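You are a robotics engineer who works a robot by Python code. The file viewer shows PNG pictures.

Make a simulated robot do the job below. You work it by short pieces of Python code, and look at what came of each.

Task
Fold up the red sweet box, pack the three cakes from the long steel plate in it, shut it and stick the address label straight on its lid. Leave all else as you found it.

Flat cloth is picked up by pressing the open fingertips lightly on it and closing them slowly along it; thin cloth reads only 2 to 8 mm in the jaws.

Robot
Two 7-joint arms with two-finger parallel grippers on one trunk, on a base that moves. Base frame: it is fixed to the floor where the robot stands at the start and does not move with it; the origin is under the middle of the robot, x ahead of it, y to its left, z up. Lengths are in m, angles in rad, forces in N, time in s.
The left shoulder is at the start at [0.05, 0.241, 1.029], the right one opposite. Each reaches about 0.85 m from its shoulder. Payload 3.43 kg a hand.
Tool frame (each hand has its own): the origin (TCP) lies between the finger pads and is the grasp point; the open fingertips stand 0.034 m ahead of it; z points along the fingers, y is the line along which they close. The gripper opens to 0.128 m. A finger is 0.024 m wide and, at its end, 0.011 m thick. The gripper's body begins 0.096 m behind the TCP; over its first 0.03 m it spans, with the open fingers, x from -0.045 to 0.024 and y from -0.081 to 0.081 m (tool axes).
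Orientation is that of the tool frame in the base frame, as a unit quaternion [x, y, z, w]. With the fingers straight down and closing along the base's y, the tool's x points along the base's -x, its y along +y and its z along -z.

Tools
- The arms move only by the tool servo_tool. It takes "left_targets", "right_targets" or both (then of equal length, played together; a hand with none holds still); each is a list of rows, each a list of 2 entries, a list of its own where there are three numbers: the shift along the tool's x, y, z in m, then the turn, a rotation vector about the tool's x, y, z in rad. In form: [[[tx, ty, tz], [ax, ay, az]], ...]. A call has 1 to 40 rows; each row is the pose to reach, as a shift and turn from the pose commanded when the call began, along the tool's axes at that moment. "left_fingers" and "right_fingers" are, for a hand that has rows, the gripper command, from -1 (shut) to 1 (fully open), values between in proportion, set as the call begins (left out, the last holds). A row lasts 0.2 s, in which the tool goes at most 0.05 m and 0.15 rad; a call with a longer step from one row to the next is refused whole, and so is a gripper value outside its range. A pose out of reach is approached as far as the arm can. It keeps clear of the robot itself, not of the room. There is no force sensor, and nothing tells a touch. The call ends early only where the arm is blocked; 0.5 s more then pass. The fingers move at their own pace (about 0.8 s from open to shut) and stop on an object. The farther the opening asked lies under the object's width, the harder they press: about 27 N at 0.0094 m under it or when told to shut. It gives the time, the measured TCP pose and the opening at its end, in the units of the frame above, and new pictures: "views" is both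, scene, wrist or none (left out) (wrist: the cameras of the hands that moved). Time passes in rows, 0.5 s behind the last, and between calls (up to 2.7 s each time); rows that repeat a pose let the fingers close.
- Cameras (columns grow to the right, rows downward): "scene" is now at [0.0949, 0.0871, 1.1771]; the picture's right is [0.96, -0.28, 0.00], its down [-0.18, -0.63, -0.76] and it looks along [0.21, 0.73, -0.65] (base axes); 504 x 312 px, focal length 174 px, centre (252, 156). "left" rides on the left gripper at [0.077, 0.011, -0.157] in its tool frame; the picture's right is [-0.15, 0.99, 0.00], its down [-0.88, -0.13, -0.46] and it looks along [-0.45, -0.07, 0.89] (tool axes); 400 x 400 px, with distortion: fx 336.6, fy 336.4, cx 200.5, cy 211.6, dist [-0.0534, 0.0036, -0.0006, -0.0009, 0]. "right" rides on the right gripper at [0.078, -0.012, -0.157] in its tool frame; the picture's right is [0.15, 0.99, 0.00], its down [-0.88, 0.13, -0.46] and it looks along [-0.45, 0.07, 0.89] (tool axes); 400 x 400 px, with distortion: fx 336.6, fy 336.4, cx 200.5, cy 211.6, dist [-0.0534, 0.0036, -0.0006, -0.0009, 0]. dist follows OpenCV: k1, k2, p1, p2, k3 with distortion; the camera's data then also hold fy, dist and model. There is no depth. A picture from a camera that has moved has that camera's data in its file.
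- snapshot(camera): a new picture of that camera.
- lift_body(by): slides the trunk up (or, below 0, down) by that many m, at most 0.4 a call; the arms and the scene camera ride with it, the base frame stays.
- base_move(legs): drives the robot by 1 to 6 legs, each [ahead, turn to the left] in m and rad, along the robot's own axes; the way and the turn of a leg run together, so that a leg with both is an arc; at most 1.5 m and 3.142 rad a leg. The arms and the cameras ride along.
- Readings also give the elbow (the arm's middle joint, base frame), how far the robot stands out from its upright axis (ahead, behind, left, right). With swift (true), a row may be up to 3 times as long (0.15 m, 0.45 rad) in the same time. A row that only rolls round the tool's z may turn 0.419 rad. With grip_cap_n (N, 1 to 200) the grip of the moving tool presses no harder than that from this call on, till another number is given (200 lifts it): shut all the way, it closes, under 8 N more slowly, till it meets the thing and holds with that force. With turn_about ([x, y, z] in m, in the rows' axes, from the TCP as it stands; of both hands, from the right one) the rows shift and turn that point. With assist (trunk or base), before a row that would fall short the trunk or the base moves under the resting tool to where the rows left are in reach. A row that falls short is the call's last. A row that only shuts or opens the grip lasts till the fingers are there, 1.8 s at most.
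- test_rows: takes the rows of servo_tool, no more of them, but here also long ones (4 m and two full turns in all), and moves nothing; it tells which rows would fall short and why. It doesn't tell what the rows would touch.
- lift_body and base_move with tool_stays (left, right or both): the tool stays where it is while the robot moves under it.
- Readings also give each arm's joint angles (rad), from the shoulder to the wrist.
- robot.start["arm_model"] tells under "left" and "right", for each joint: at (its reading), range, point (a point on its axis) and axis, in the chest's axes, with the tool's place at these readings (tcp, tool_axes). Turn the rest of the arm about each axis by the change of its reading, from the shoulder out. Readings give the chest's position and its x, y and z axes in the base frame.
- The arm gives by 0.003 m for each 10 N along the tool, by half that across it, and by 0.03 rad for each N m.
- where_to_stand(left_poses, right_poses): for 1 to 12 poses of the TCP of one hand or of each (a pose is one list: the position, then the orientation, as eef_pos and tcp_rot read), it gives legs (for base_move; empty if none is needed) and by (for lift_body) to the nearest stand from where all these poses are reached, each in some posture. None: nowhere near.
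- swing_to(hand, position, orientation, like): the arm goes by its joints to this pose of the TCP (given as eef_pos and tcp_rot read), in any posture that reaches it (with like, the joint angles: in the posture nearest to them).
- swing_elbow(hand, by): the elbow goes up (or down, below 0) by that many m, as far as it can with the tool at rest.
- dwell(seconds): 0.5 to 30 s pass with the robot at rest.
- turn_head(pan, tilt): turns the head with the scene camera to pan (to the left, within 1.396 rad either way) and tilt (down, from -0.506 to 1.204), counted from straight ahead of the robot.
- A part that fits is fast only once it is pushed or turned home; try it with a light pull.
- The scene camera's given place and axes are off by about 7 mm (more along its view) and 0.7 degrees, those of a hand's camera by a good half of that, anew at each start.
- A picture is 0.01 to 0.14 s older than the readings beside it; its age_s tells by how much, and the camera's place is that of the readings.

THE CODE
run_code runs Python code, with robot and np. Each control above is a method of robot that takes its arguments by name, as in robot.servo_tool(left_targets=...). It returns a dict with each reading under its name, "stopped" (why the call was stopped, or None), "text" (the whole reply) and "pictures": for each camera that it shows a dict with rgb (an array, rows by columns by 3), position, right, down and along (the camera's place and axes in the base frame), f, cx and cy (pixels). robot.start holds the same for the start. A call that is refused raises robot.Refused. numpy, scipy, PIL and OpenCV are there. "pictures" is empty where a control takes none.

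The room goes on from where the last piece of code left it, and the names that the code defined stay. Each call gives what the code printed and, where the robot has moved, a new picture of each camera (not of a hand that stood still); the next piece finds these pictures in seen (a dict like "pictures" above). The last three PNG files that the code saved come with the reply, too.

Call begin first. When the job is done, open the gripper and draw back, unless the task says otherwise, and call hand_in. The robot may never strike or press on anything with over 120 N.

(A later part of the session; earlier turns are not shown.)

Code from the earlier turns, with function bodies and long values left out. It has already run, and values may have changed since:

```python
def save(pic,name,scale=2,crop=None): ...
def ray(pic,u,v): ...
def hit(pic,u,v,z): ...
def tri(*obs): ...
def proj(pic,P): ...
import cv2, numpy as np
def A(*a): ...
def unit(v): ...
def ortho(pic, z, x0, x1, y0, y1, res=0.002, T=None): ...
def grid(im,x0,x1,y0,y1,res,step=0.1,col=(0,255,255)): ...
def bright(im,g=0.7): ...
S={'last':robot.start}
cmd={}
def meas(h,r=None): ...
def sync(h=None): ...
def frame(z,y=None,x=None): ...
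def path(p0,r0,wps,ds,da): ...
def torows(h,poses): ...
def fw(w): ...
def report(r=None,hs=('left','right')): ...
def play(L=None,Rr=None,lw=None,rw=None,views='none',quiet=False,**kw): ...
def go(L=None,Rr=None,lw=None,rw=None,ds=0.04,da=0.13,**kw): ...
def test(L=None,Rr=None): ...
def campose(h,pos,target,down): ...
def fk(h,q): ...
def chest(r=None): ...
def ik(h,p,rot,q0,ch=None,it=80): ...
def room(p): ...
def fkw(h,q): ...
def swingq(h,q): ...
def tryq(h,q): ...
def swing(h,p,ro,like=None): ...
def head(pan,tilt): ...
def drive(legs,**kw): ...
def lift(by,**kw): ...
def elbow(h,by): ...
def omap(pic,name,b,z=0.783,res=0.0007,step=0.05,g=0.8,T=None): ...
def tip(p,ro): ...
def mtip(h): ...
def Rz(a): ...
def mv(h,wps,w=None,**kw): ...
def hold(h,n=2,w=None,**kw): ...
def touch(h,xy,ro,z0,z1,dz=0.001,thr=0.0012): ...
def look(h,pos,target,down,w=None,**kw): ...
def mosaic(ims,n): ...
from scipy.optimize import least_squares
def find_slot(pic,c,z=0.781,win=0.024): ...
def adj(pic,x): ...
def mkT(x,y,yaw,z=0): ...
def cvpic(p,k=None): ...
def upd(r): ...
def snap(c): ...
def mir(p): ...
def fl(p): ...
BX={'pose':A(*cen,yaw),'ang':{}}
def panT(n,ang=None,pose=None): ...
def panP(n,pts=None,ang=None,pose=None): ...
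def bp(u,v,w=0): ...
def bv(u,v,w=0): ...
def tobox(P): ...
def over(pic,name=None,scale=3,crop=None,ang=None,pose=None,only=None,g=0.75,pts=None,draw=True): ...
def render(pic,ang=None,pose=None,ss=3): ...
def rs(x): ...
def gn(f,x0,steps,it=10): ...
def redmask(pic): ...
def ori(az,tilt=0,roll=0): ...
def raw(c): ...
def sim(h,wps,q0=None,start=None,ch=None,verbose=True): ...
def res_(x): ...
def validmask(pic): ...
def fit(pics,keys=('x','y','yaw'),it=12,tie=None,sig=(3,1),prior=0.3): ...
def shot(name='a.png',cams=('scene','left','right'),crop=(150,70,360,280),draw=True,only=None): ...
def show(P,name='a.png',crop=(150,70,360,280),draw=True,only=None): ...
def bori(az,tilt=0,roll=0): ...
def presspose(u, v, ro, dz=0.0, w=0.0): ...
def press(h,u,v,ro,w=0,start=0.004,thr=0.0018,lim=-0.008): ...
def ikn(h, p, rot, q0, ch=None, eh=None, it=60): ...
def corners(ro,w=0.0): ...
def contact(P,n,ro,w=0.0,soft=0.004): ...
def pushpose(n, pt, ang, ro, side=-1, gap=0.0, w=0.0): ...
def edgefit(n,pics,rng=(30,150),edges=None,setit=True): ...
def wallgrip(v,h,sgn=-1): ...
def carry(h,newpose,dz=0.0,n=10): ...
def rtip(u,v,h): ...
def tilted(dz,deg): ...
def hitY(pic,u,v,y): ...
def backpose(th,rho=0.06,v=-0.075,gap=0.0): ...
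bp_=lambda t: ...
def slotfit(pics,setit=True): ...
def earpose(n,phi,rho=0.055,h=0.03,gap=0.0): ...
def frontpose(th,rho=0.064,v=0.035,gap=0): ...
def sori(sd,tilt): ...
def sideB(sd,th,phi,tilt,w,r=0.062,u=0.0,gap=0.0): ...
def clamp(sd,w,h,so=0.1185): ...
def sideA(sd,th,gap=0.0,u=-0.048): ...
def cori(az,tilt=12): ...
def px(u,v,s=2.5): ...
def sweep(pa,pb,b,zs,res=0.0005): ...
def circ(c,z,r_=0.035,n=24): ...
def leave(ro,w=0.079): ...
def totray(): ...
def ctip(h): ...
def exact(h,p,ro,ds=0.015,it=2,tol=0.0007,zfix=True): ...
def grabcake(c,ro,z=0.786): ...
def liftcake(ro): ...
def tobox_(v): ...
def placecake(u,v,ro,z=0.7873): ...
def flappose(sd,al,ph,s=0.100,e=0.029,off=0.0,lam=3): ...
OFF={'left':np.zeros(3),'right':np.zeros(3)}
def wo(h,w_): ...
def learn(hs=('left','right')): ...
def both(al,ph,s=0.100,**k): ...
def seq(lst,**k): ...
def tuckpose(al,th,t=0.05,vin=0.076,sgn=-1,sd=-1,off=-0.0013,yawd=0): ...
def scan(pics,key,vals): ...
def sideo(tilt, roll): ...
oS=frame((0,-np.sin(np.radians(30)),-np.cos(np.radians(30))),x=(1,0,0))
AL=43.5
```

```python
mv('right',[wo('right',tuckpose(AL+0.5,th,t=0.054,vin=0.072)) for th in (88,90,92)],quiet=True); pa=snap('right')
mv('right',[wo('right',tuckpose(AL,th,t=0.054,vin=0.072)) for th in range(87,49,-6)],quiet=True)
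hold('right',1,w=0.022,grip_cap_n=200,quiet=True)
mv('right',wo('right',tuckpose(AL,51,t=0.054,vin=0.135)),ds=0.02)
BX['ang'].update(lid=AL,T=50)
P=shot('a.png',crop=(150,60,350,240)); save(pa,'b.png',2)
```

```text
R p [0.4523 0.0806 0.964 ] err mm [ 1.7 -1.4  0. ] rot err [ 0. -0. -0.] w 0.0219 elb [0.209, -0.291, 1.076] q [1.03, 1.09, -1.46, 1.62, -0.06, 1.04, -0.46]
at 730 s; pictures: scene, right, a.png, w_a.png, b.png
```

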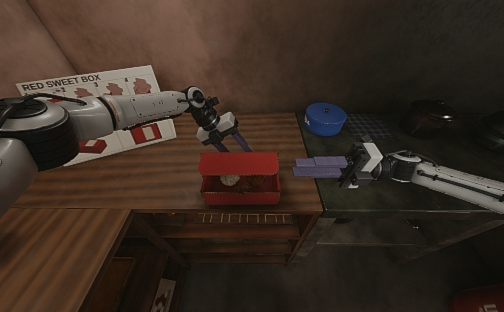

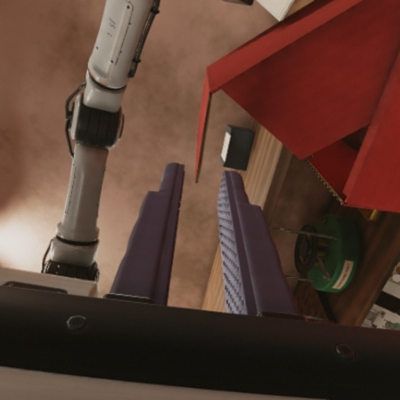

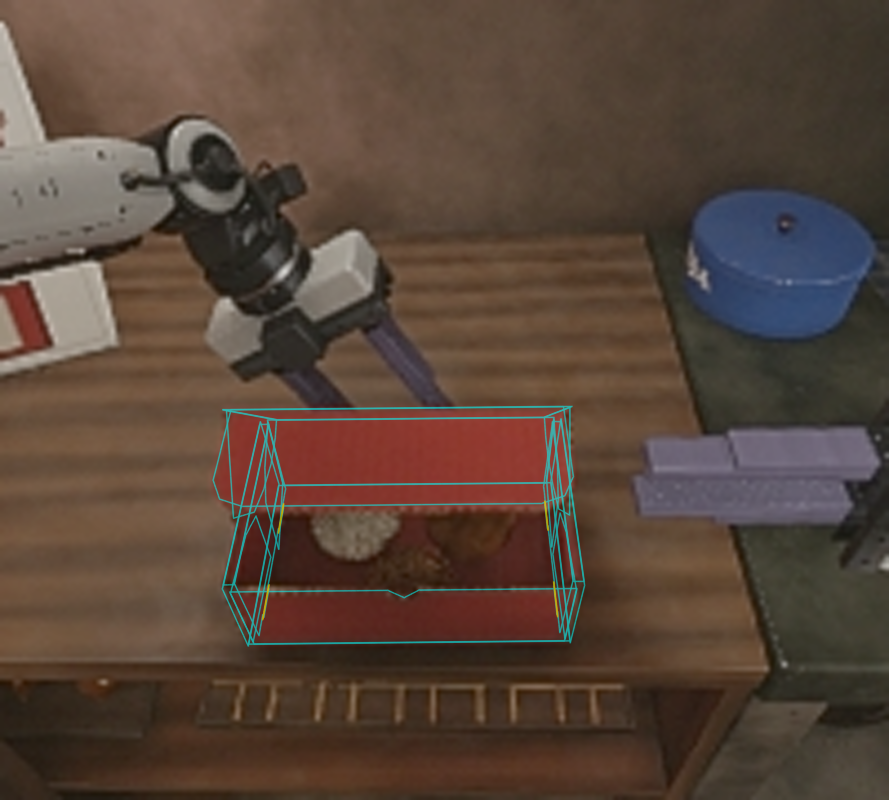

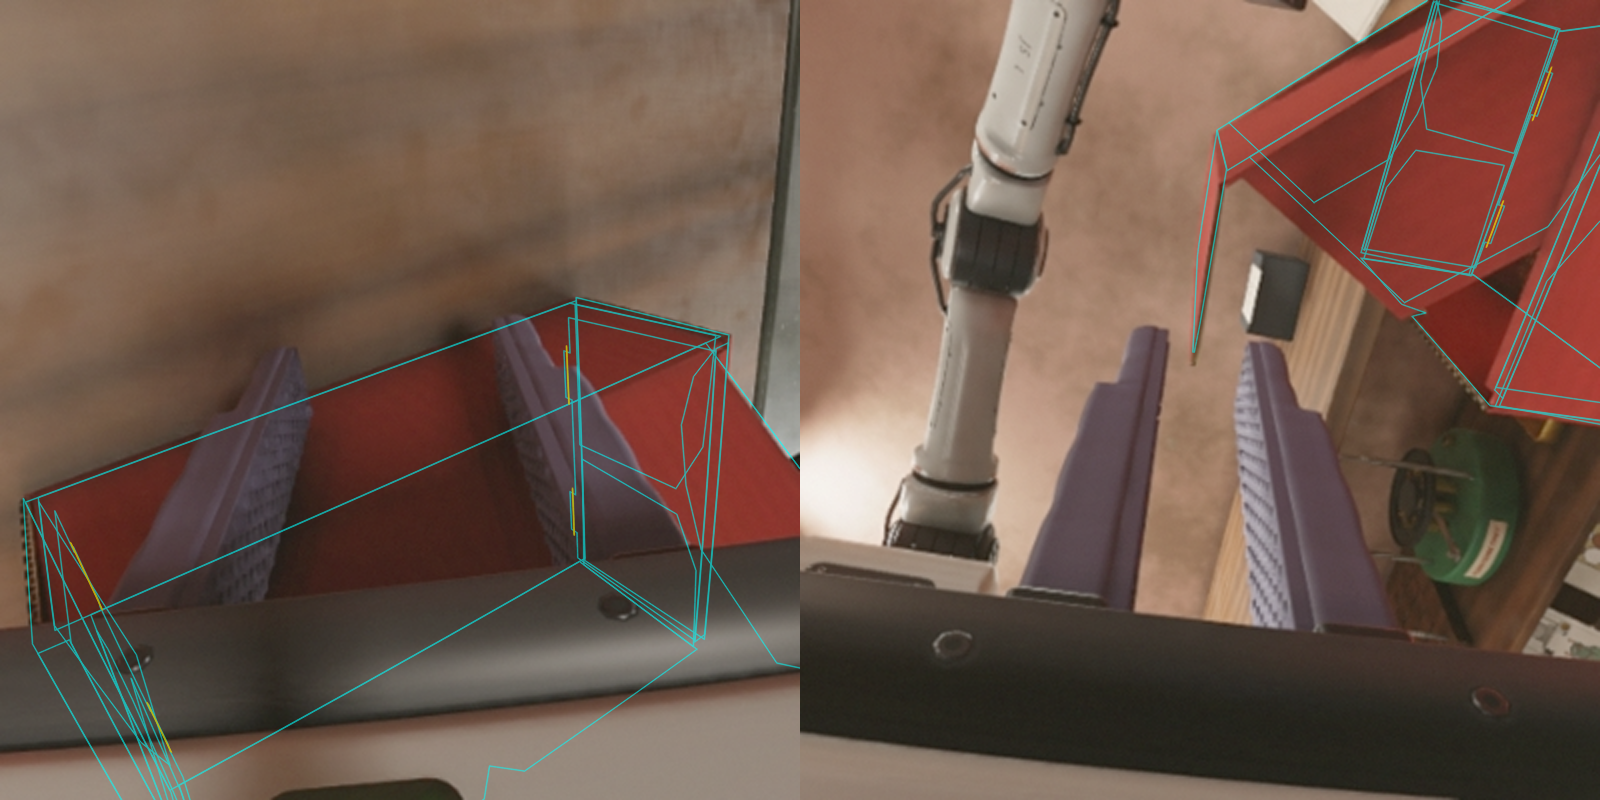

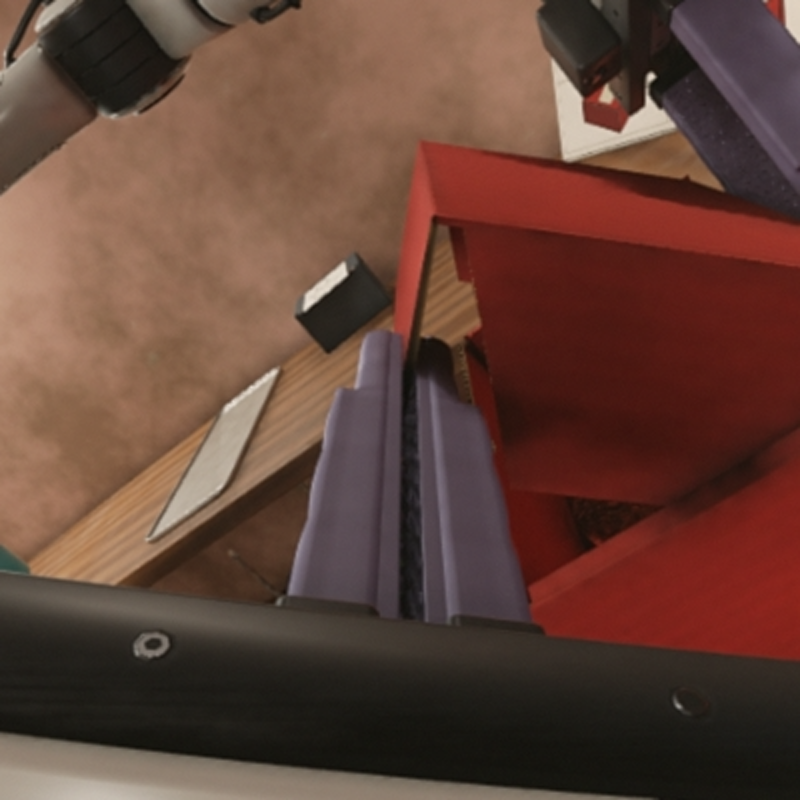

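```python
from scipy.optimize import brentq
BX['ang'].update(lid=44.3,T=50)
def vpose(al,th,d1=0.034,g=0.06,vin=0.07,gap=0.0,hw=0.0125,ret=False):
    ang=dict(BX['ang']); ang['lid']=al; ang['T']=th
    P1=panP('T',[(0.295+d1,-vin,-0.003-gap)],ang)[0]
    f=lambda d2: panP('lid',[(0.295-d2,-vin,-0.003-gap)],ang)[0]
    d2=brentq(lambda d: np.linalg.norm(f(d)-P1)-g,0.0,0.12); P2=f(d2)
    y=unit(P2-P1); z=bv(0,1,0); x=np.cross(y,z)
    if x[2]<0: x=-x
    if ret: return P1,P2,d2
    return tip((P1+P2)/2+x*hw,frame(z,x=x))
for a,t in ((44,50),(44,80),(46,106),(62,106),(70,102)):
    P1,P2,d2=vpose(a,t,ret=True); ang=dict(BX['ang'],lid=a,T=t)
    print(a,t,tobox(P1).round(3),tobox(P2).round(3),round(d2,3),'tip',tobox(panP('T',[(0.366,0,-0.003)],ang)[0]).round(4))
print('front top inner',tobox(panP('F',[(-0.151,0,0)])[0]))
wl=[tip(bp(0.098,0,0.042),oS),tip(bp(0.098,-0.055,0.042),oS)]
wr=[vpose(44,50,vin=0.14,gap=0.006),vpose(44,50,gap=0.006),vpose(44,80),vpose(46,106),vpose(62,106),vpose(70,102)]
sim('left',wl); sim('right',wr)
```

```text
44 50 [-0.054 -0.07   0.186] [ 0.002 -0.07   0.165] 0.029 tip [-0.0912 -0.      0.185 ]
44 80 [-0.051 -0.07   0.169] [ 0.008 -0.07   0.157] 0.039 tip [-0.0819 -0.      0.1494]
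46 106 [-0.043 -0.07   0.153] [ 0.016 -0.07   0.144] 0.054 tip [-0.0619 -0.      0.1211]
62 106 [-0.06  -0.07   0.117] [-0.    -0.07   0.125] 0.054 tip [-0.0686 -0.      0.0813]
70 102 [-0.066 -0.07   0.098] [-0.008 -0.07   0.115] 0.051 tip [-0.0726  0.      0.062 ]
front top inner [-0.0776  0.      0.0774]
  sim l [ 1.53  0.27 -1.9   0.86 -0.86  1.05  0.35] err 0.0000 min|q6| 1.05 elb [0.37 0.52 1.14] wr [0.62 0.39 1.06]
  sim l [ 1.52  0.13 -1.9   0.76 -0.86  1.04  0.41] err 0.0000 min|q6| 1.04 elb [0.37 0.48 1.13] wr [0.62 0.33 1.06]
  sim r [ 0.94  0.94 -1.21  1.4  -0.23  1.15 -1.48] err 0.0001 min|q6| 1.04 elb [ 0.23 -0.27  1.05] wr [ 0.5  -0.16  0.98]
  sim r [ 0.96  0.84 -1.24  1.48 -0.27  0.97 -1.45] err 0.0000 min|q6| 0.97 elb [ 0.25 -0.24  1.04] wr [ 0.5  -0.09  0.98]
  sim r [ 0.91  0.81 -1.21  1.42 -0.29  1.   -1.61] err 0.0000 min|q6| 0.99 elb [ 0.25 -0.24  1.02] wr [ 0.51 -0.09  0.96]
  sim r [ 0.9   0.77 -1.2   1.36 -0.3   1.04 -1.68] err 0.0000 min|q6| 1.04 elb [ 0.26 -0.23  1.02] wr [ 0.51 -0.09  0.94]
  sim r [ 0.79  0.77 -1.14  1.38 -0.35  1.03 -1.99] err 0.0001 min|q6| 1.03 elb [ 0.24 -0.23  1.  ] wr [ 0.49 -0.09  0.92]
  sim r [ 0.73  0.77 -1.11  1.39 -0.38  1.04 -2.16] err 0.0001 min|q6| 1.04 elb [ 0.23 -0.23  0.99] wr [ 0.49 -0.09  0.9 ]
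at 730 s; pictures: none, as the robot has not moved
```

```python
mv('left',wl,ds=0.02,quiet=True); exact('left',bp(0.0925,-0.055,0.042),oS)
hold('right',1,w=0.06,quiet=True)
mv('right',[wo('right',vpose(44,50,vin=0.14,gap=0.006))],quiet=True); learn(['right'])
mv('right',[wo('right',vpose(44,50,vin=0.07,gap=0.006))],ds=0.02); learn(['right'])
P=shot('a.png',crop=(150,60,350,240))
```

```text
exact left err mm [0.1 0.3 1.3]
right off [-1.6  0.6 -1.2]
R p [0.5005 0.1474 0.9757] err mm [-0.9  0.4  0.7] rot err [-0.001 -0.001  0.002] w 0.0602 elb [0.254, -0.245, 1.036] q [0.96, 0.84, -1.24, 1.48, -0.27, 0.97, -1.45]
right off [ 0.9 -0.4 -0.7]
at 737 s; pictures: scene, right, left, a.png, w_a.png
```

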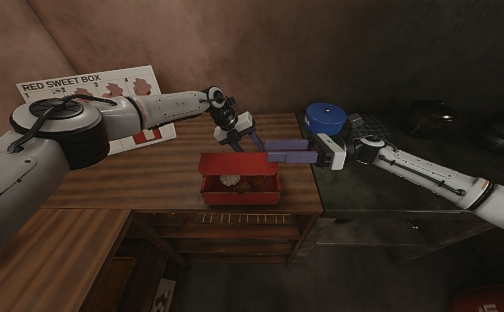

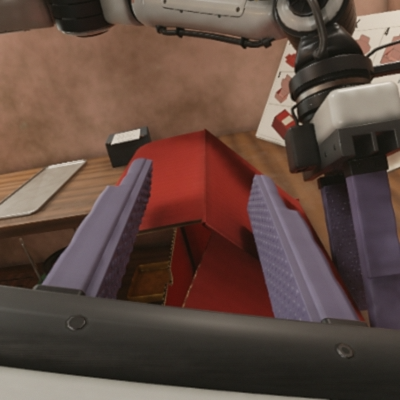

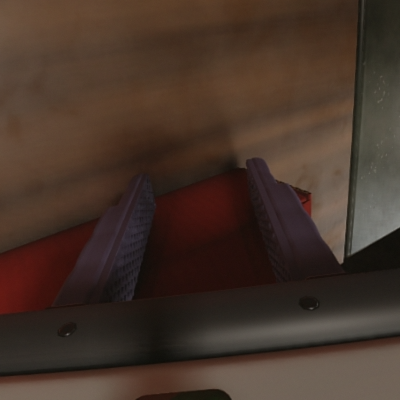

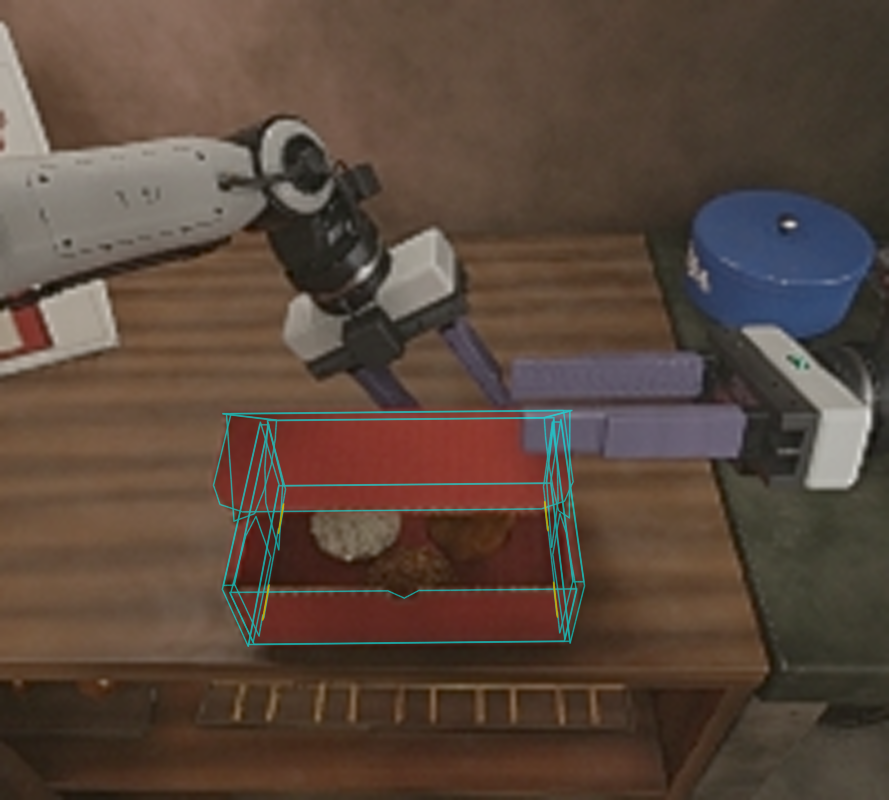

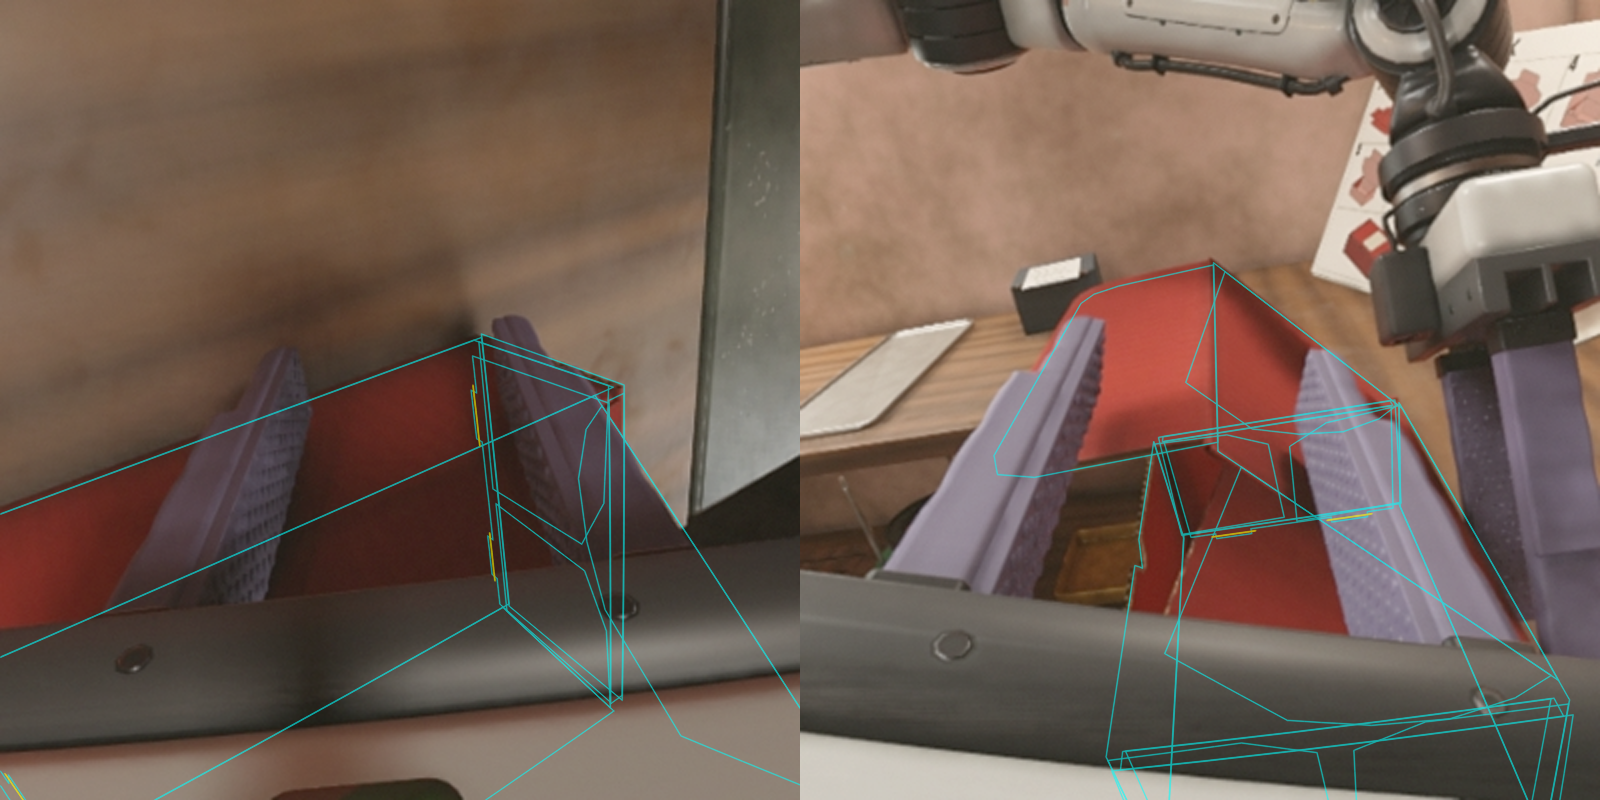

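```python
OFF['right']=A(-0.0005,0,-0.001)
mv('right',[wo('right',vpose(a,t)) for a,t in ((44,50),(44.5,58),(45,66),(45.5,74),(46,82),(47,90),(48,98),(49,103),(50,106))],ds=0.008)
BX['ang'].update(lid=50,T=106)
P=shot('a.png',crop=(150,60,350,240))
```

```text
R p [0.5047 0.1468 0.9385] err mm [-2.3  0.4  3. ] rot err [0.002 0.006 0.004] w 0.061 elb [0.248, -0.23, 1.01] q [0.86, 0.77, -1.17, 1.38, -0.33, 1.04, -1.74]
at 739 s; pictures: scene, right, a.png, w_a.png
```

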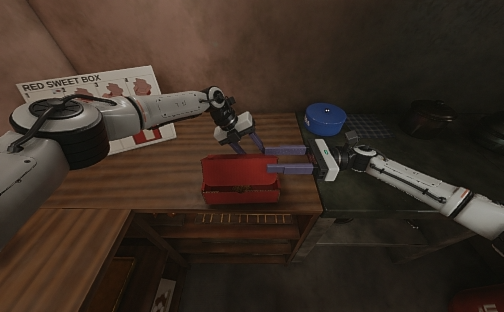

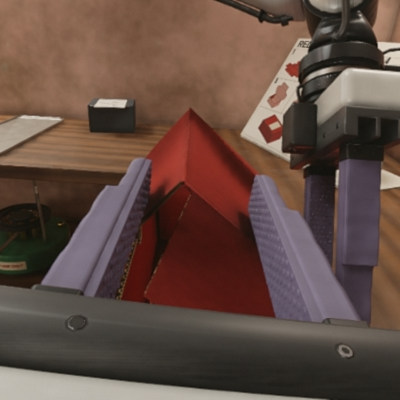

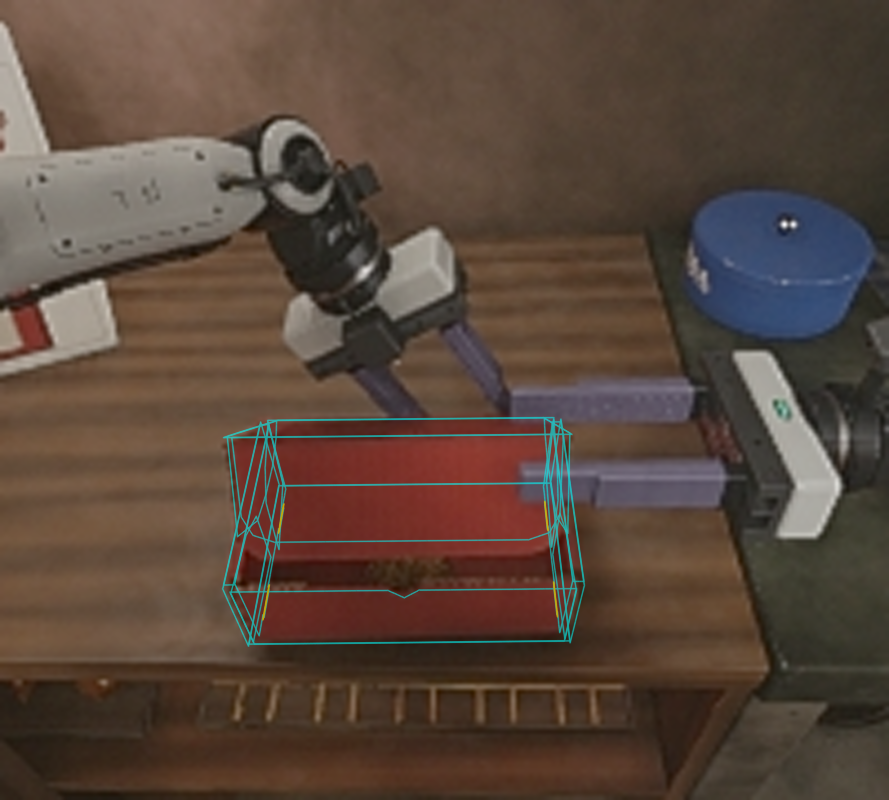

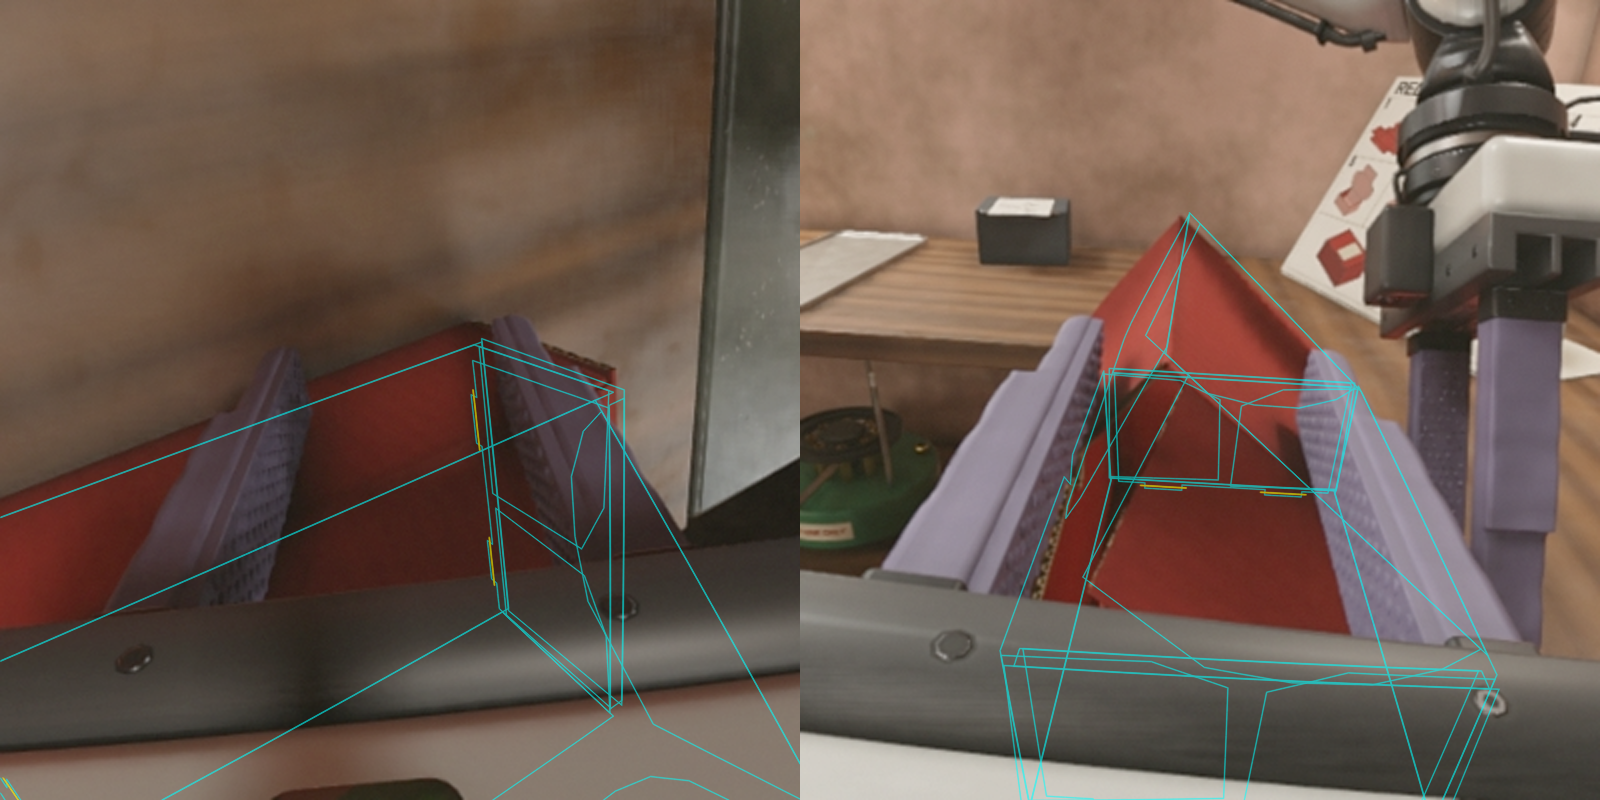

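```python
BX['ang'].update(lid=53,T=92,dL=86,dR=86); BX['pose']=A(0.5275,0.2505,0.008)
fit([P['left'],P['right'],P['scene']],keys=('x','y','yaw','lid','T'))
show(P,'a.png',(190,130,300,220))
save(bright(P['right']['rgb']),'b.png',5,(100,90,300,310))
```

```text
fit [0.5307 0.2745 0.0279] {'F': 87.0, 'B': 88.0, 'eBR': 92.0, 'lid': 55.8, 'T': 80.6, 'eBL': 96.0, 'eFL': 92.0, 'eFR': 92.0, 'oR': 89.0, 'sR': 90.0, 'iR': 90.0, 'oL': 89.0, 'sL': 90.0, 'iL': 90.0, 'dL': 86.0, 'dR': 86.0} res 16705.4
at 739 s; pictures: a.png, w_a.png, b.png
```

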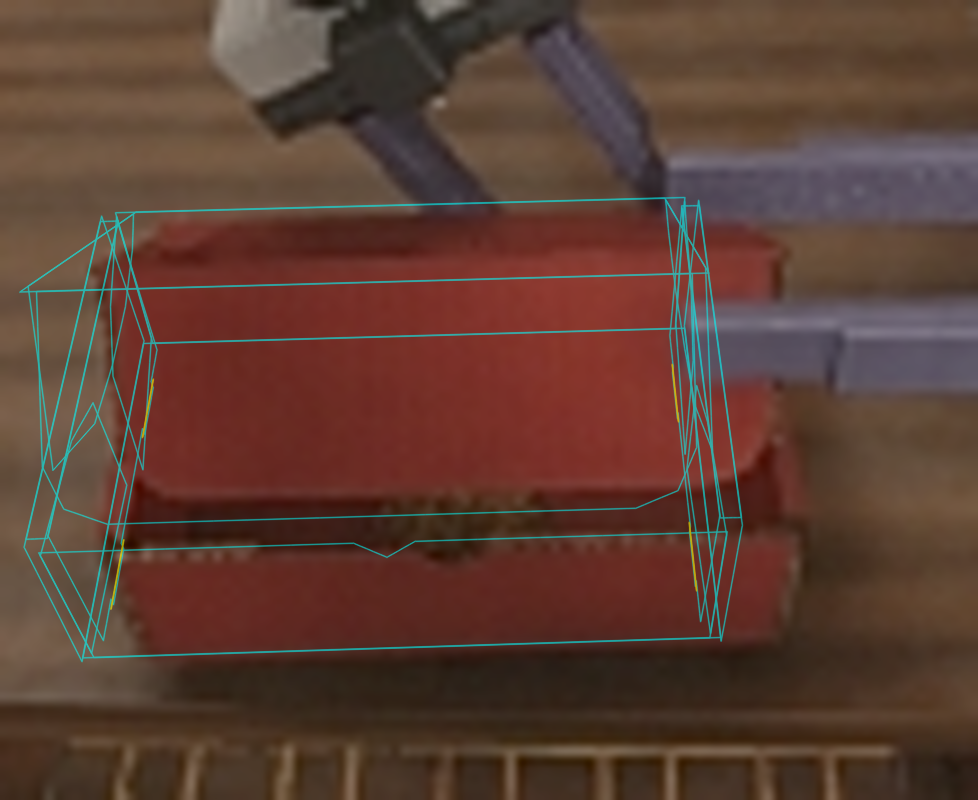

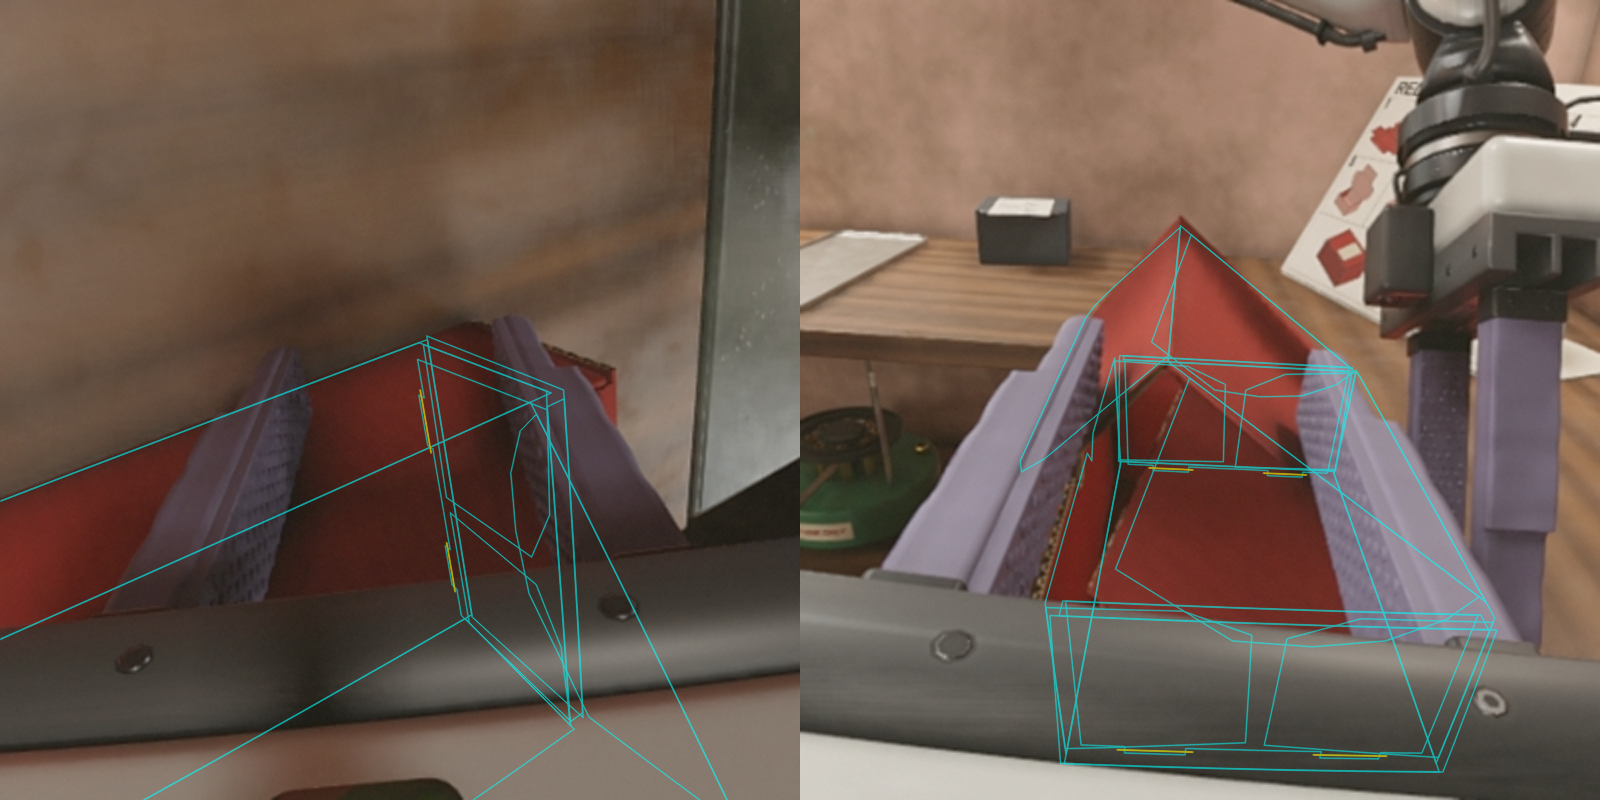

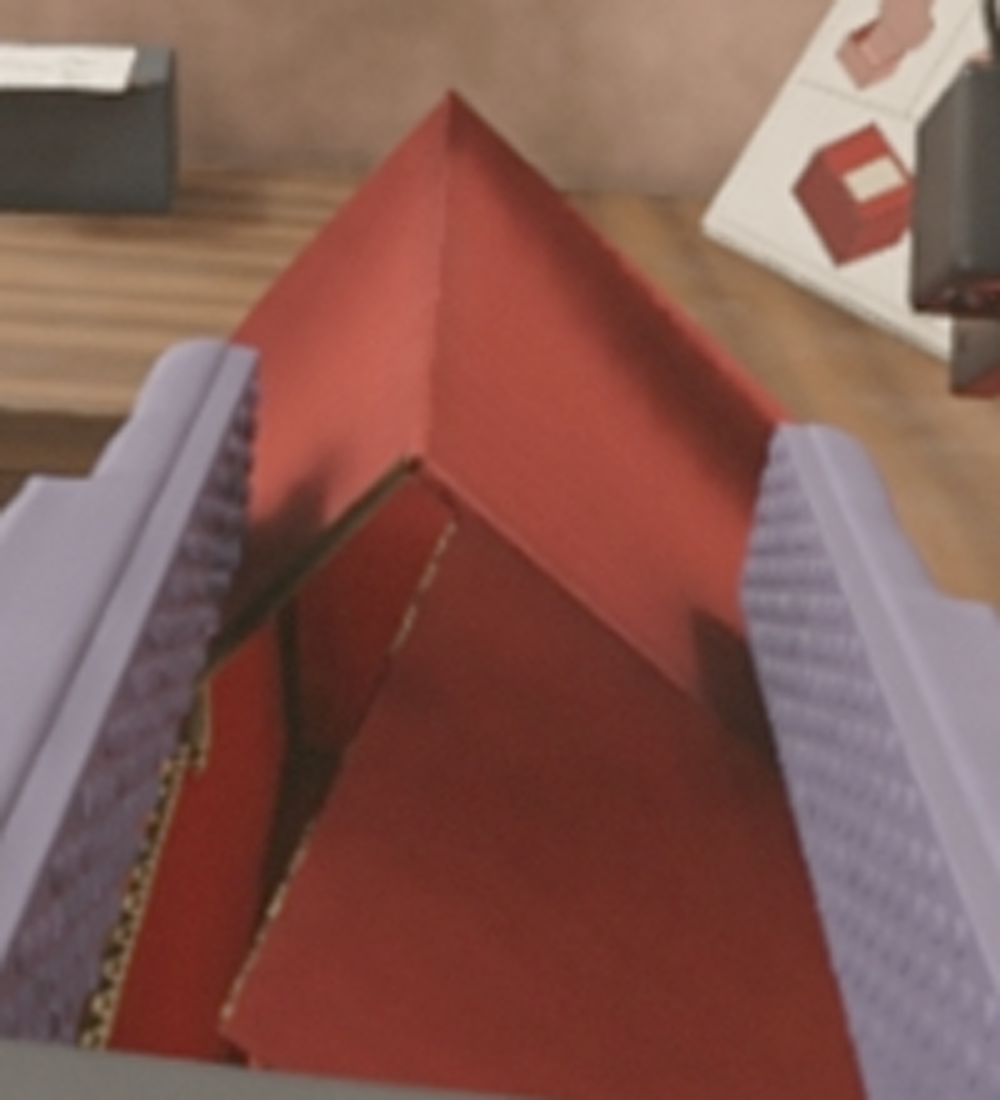

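```python
BX['pose']=A(0.5285,0.2505,0.006)
def lfit(pic,pts,lines,keys=('lid','T')):
    def f(x):
        ang=dict(BX['ang']); ang.update(dict(zip(keys,x))); r=[]
        for n,q,uv in pts: r+=list(proj(pic,panP(n,[q],ang))[0,:2]-uv)
        for n,qa,qb,uv in lines:
            c=proj(pic,panP(n,np.linspace(qa,qb,40),ang))[:,:2]; i=np.argmin(np.linalg.norm(c[:-1]-uv,axis=1)); d=unit(c[i+1]-c[i]); e=uv-c[i]; r.append(d[0]*e[1]-d[1]*e[0])
        return np.array(r)
    s_=least_squares(f,[BX['ang'][k] for k in keys],diff_step=1e-3); BX['ang'].update(dict(zip(keys,s_.x))); print(dict(zip(keys,s_.x.round(1))),s_.fun.round(1))
def q5(u,v): return A((u+0.5)/5-0.5+100,(v+0.5)/5-0.5+90)
def tuckfit(pic,far,near,tfar,tnear):
    lfit(pic,[('lid',(0.298,0.102,-0.003),q5(*far)),('lid',(0.298,-0.102,-0.003),q5(*near))],
      [('T',(0.295,0.099,-0.003),(0.36,0.099,-0.003),q5(*tfar)),('T',(0.295,-0.099,-0.0015),(0.36,-0.099,-0.0015),q5(*tnear))])
    print('tip',tobox(panP('T',[(0.366,0,-0.003)])[0]).round(4))
    p,ro=meas('right'); tp=mtip('right')
    for nm,pn,sg in (('f1','T',1),('f2','lid',-1)):
        yy=ro.apply([0,1,0]); yy=yy if yy[0]*sg<0 else -yy
        c=tp+yy*S['last']['right_grip_width']/2-ro.apply([0.0125,0,0]); T=panT(pn); l=T[:3,:3].T@(c-T[:3,3]); print(nm,'along',round(l[0]-0.295,4),'gap',round(-l[2]-0.003,4))
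tuckfit(P['right'],(451,90),(415,458),(232,340),(215,655))
show(P,'a.png',(190,130,300,220))
```

```text
{'lid': np.float64(53.3), 'T': np.float64(88.8)} [ 2.4  0.6 -3.3 -2.4  1.2 -1.5]
tip [-0.084  0.     0.115]
f1 along 0.0285 gap -0.001
f2 along -0.0481 gap 0.0025
at 739 s; pictures: a.png, w_a.png
```

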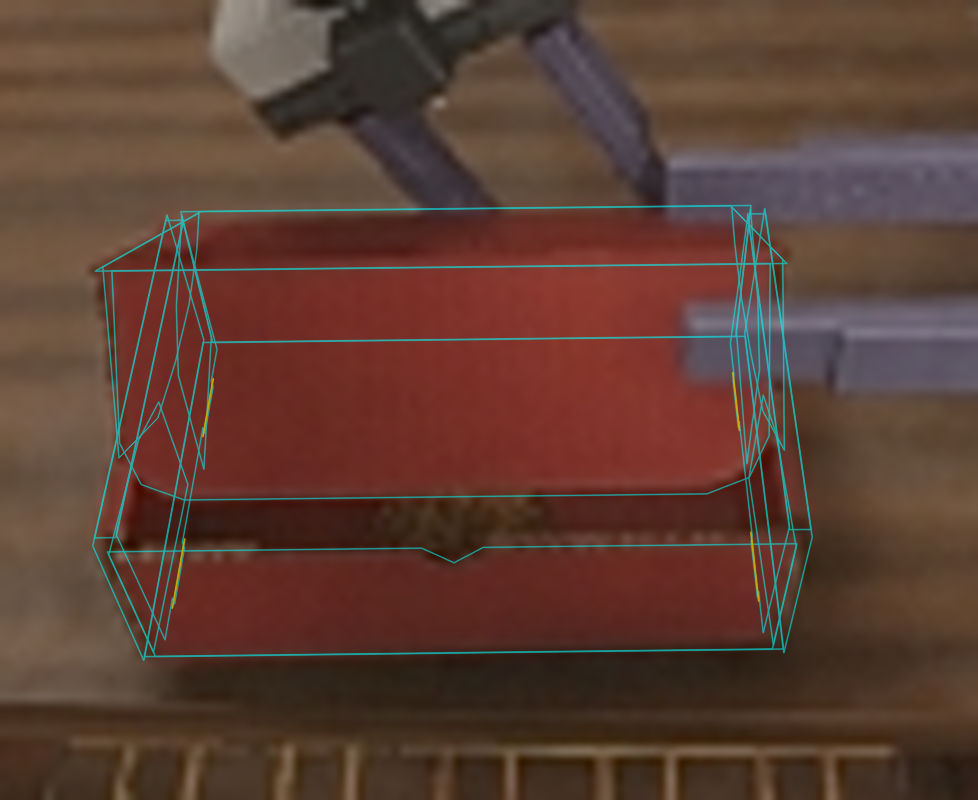

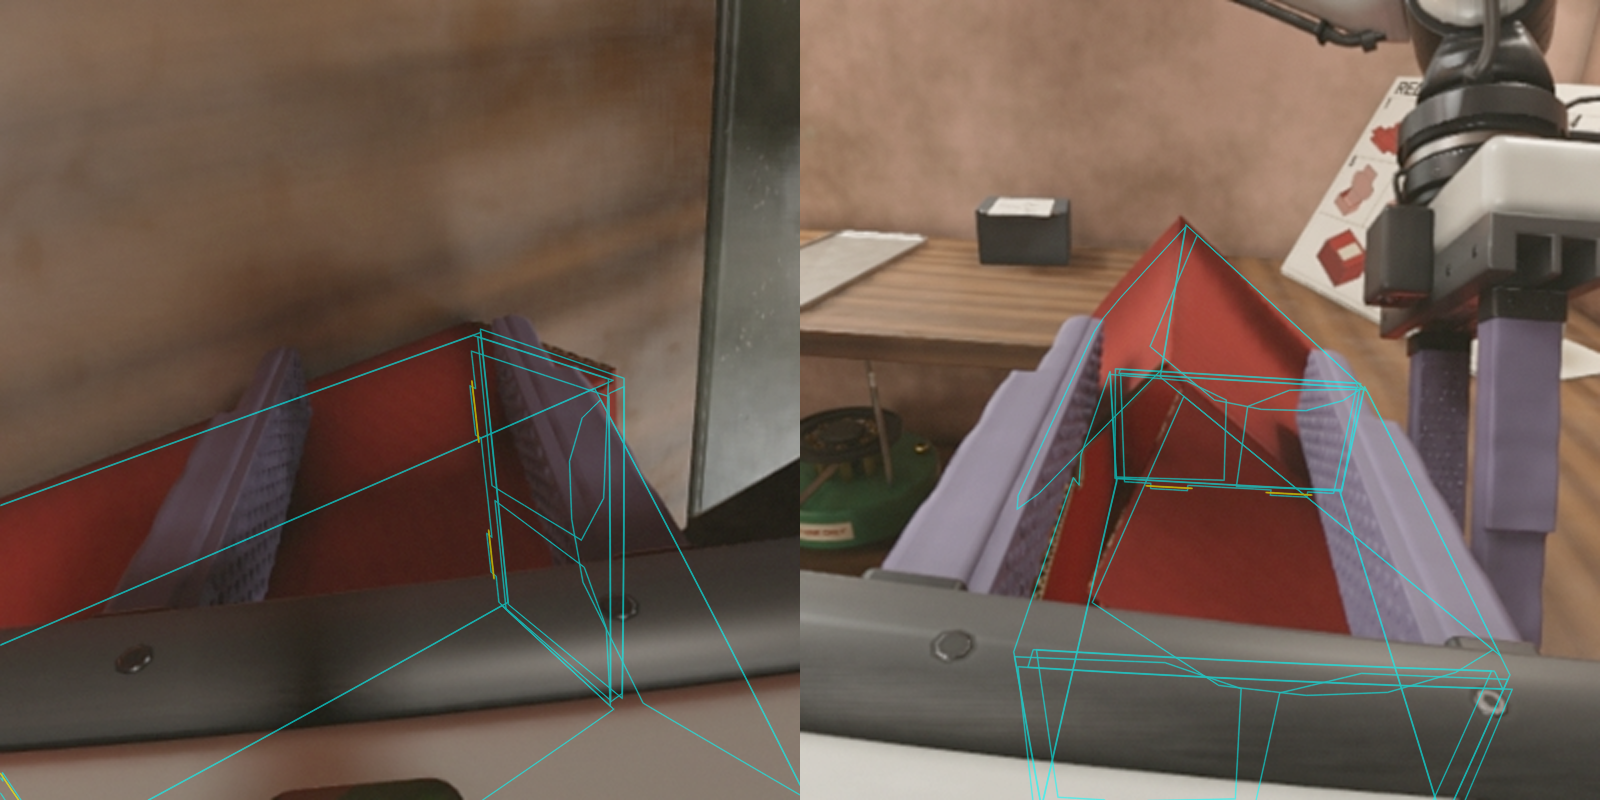

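```python
BX['pose']=A(0.5285,0.2505,0.014)
def vrel(a0,t0,a1,t1,d1=0.0285,extra=0.0,n=4):
    # move so that finger 1 follows its material point and finger 2 keeps its gap
    p0,r0=vpose(a0,t0,d1=d1); c,rc=cmd['right']; out=[]
    for k in range(1,n+1):
        a=a0+(a1-a0)*k/n; t=t0+(t1-t0)*k/n; p1,r1=vpose(a,t,d1=d1); dr=r1*r0.inv()
        out.append((p1+dr.apply(c-p0),dr*rc))
    return out
mv('right',vrel(53.3,88.5,53.3,108))
P=shot('a.png',crop=(190,130,300,220),draw=False)
save(bright(P['right']['rgb']),'b.png',5,(100,90,300,310))
```

```text
R p [0.5121 0.1457 0.9314] err mm [-2.7 -0.9  1.9] rot err [ 0.007 -0.003  0.008] w 0.0611 elb [0.256, -0.221, 1.007] q [0.86, 0.74, -1.17, 1.32, -0.33, 1.07, -1.75]
at 741 s; pictures: scene, right, a.png, w_a.png, b.png
```

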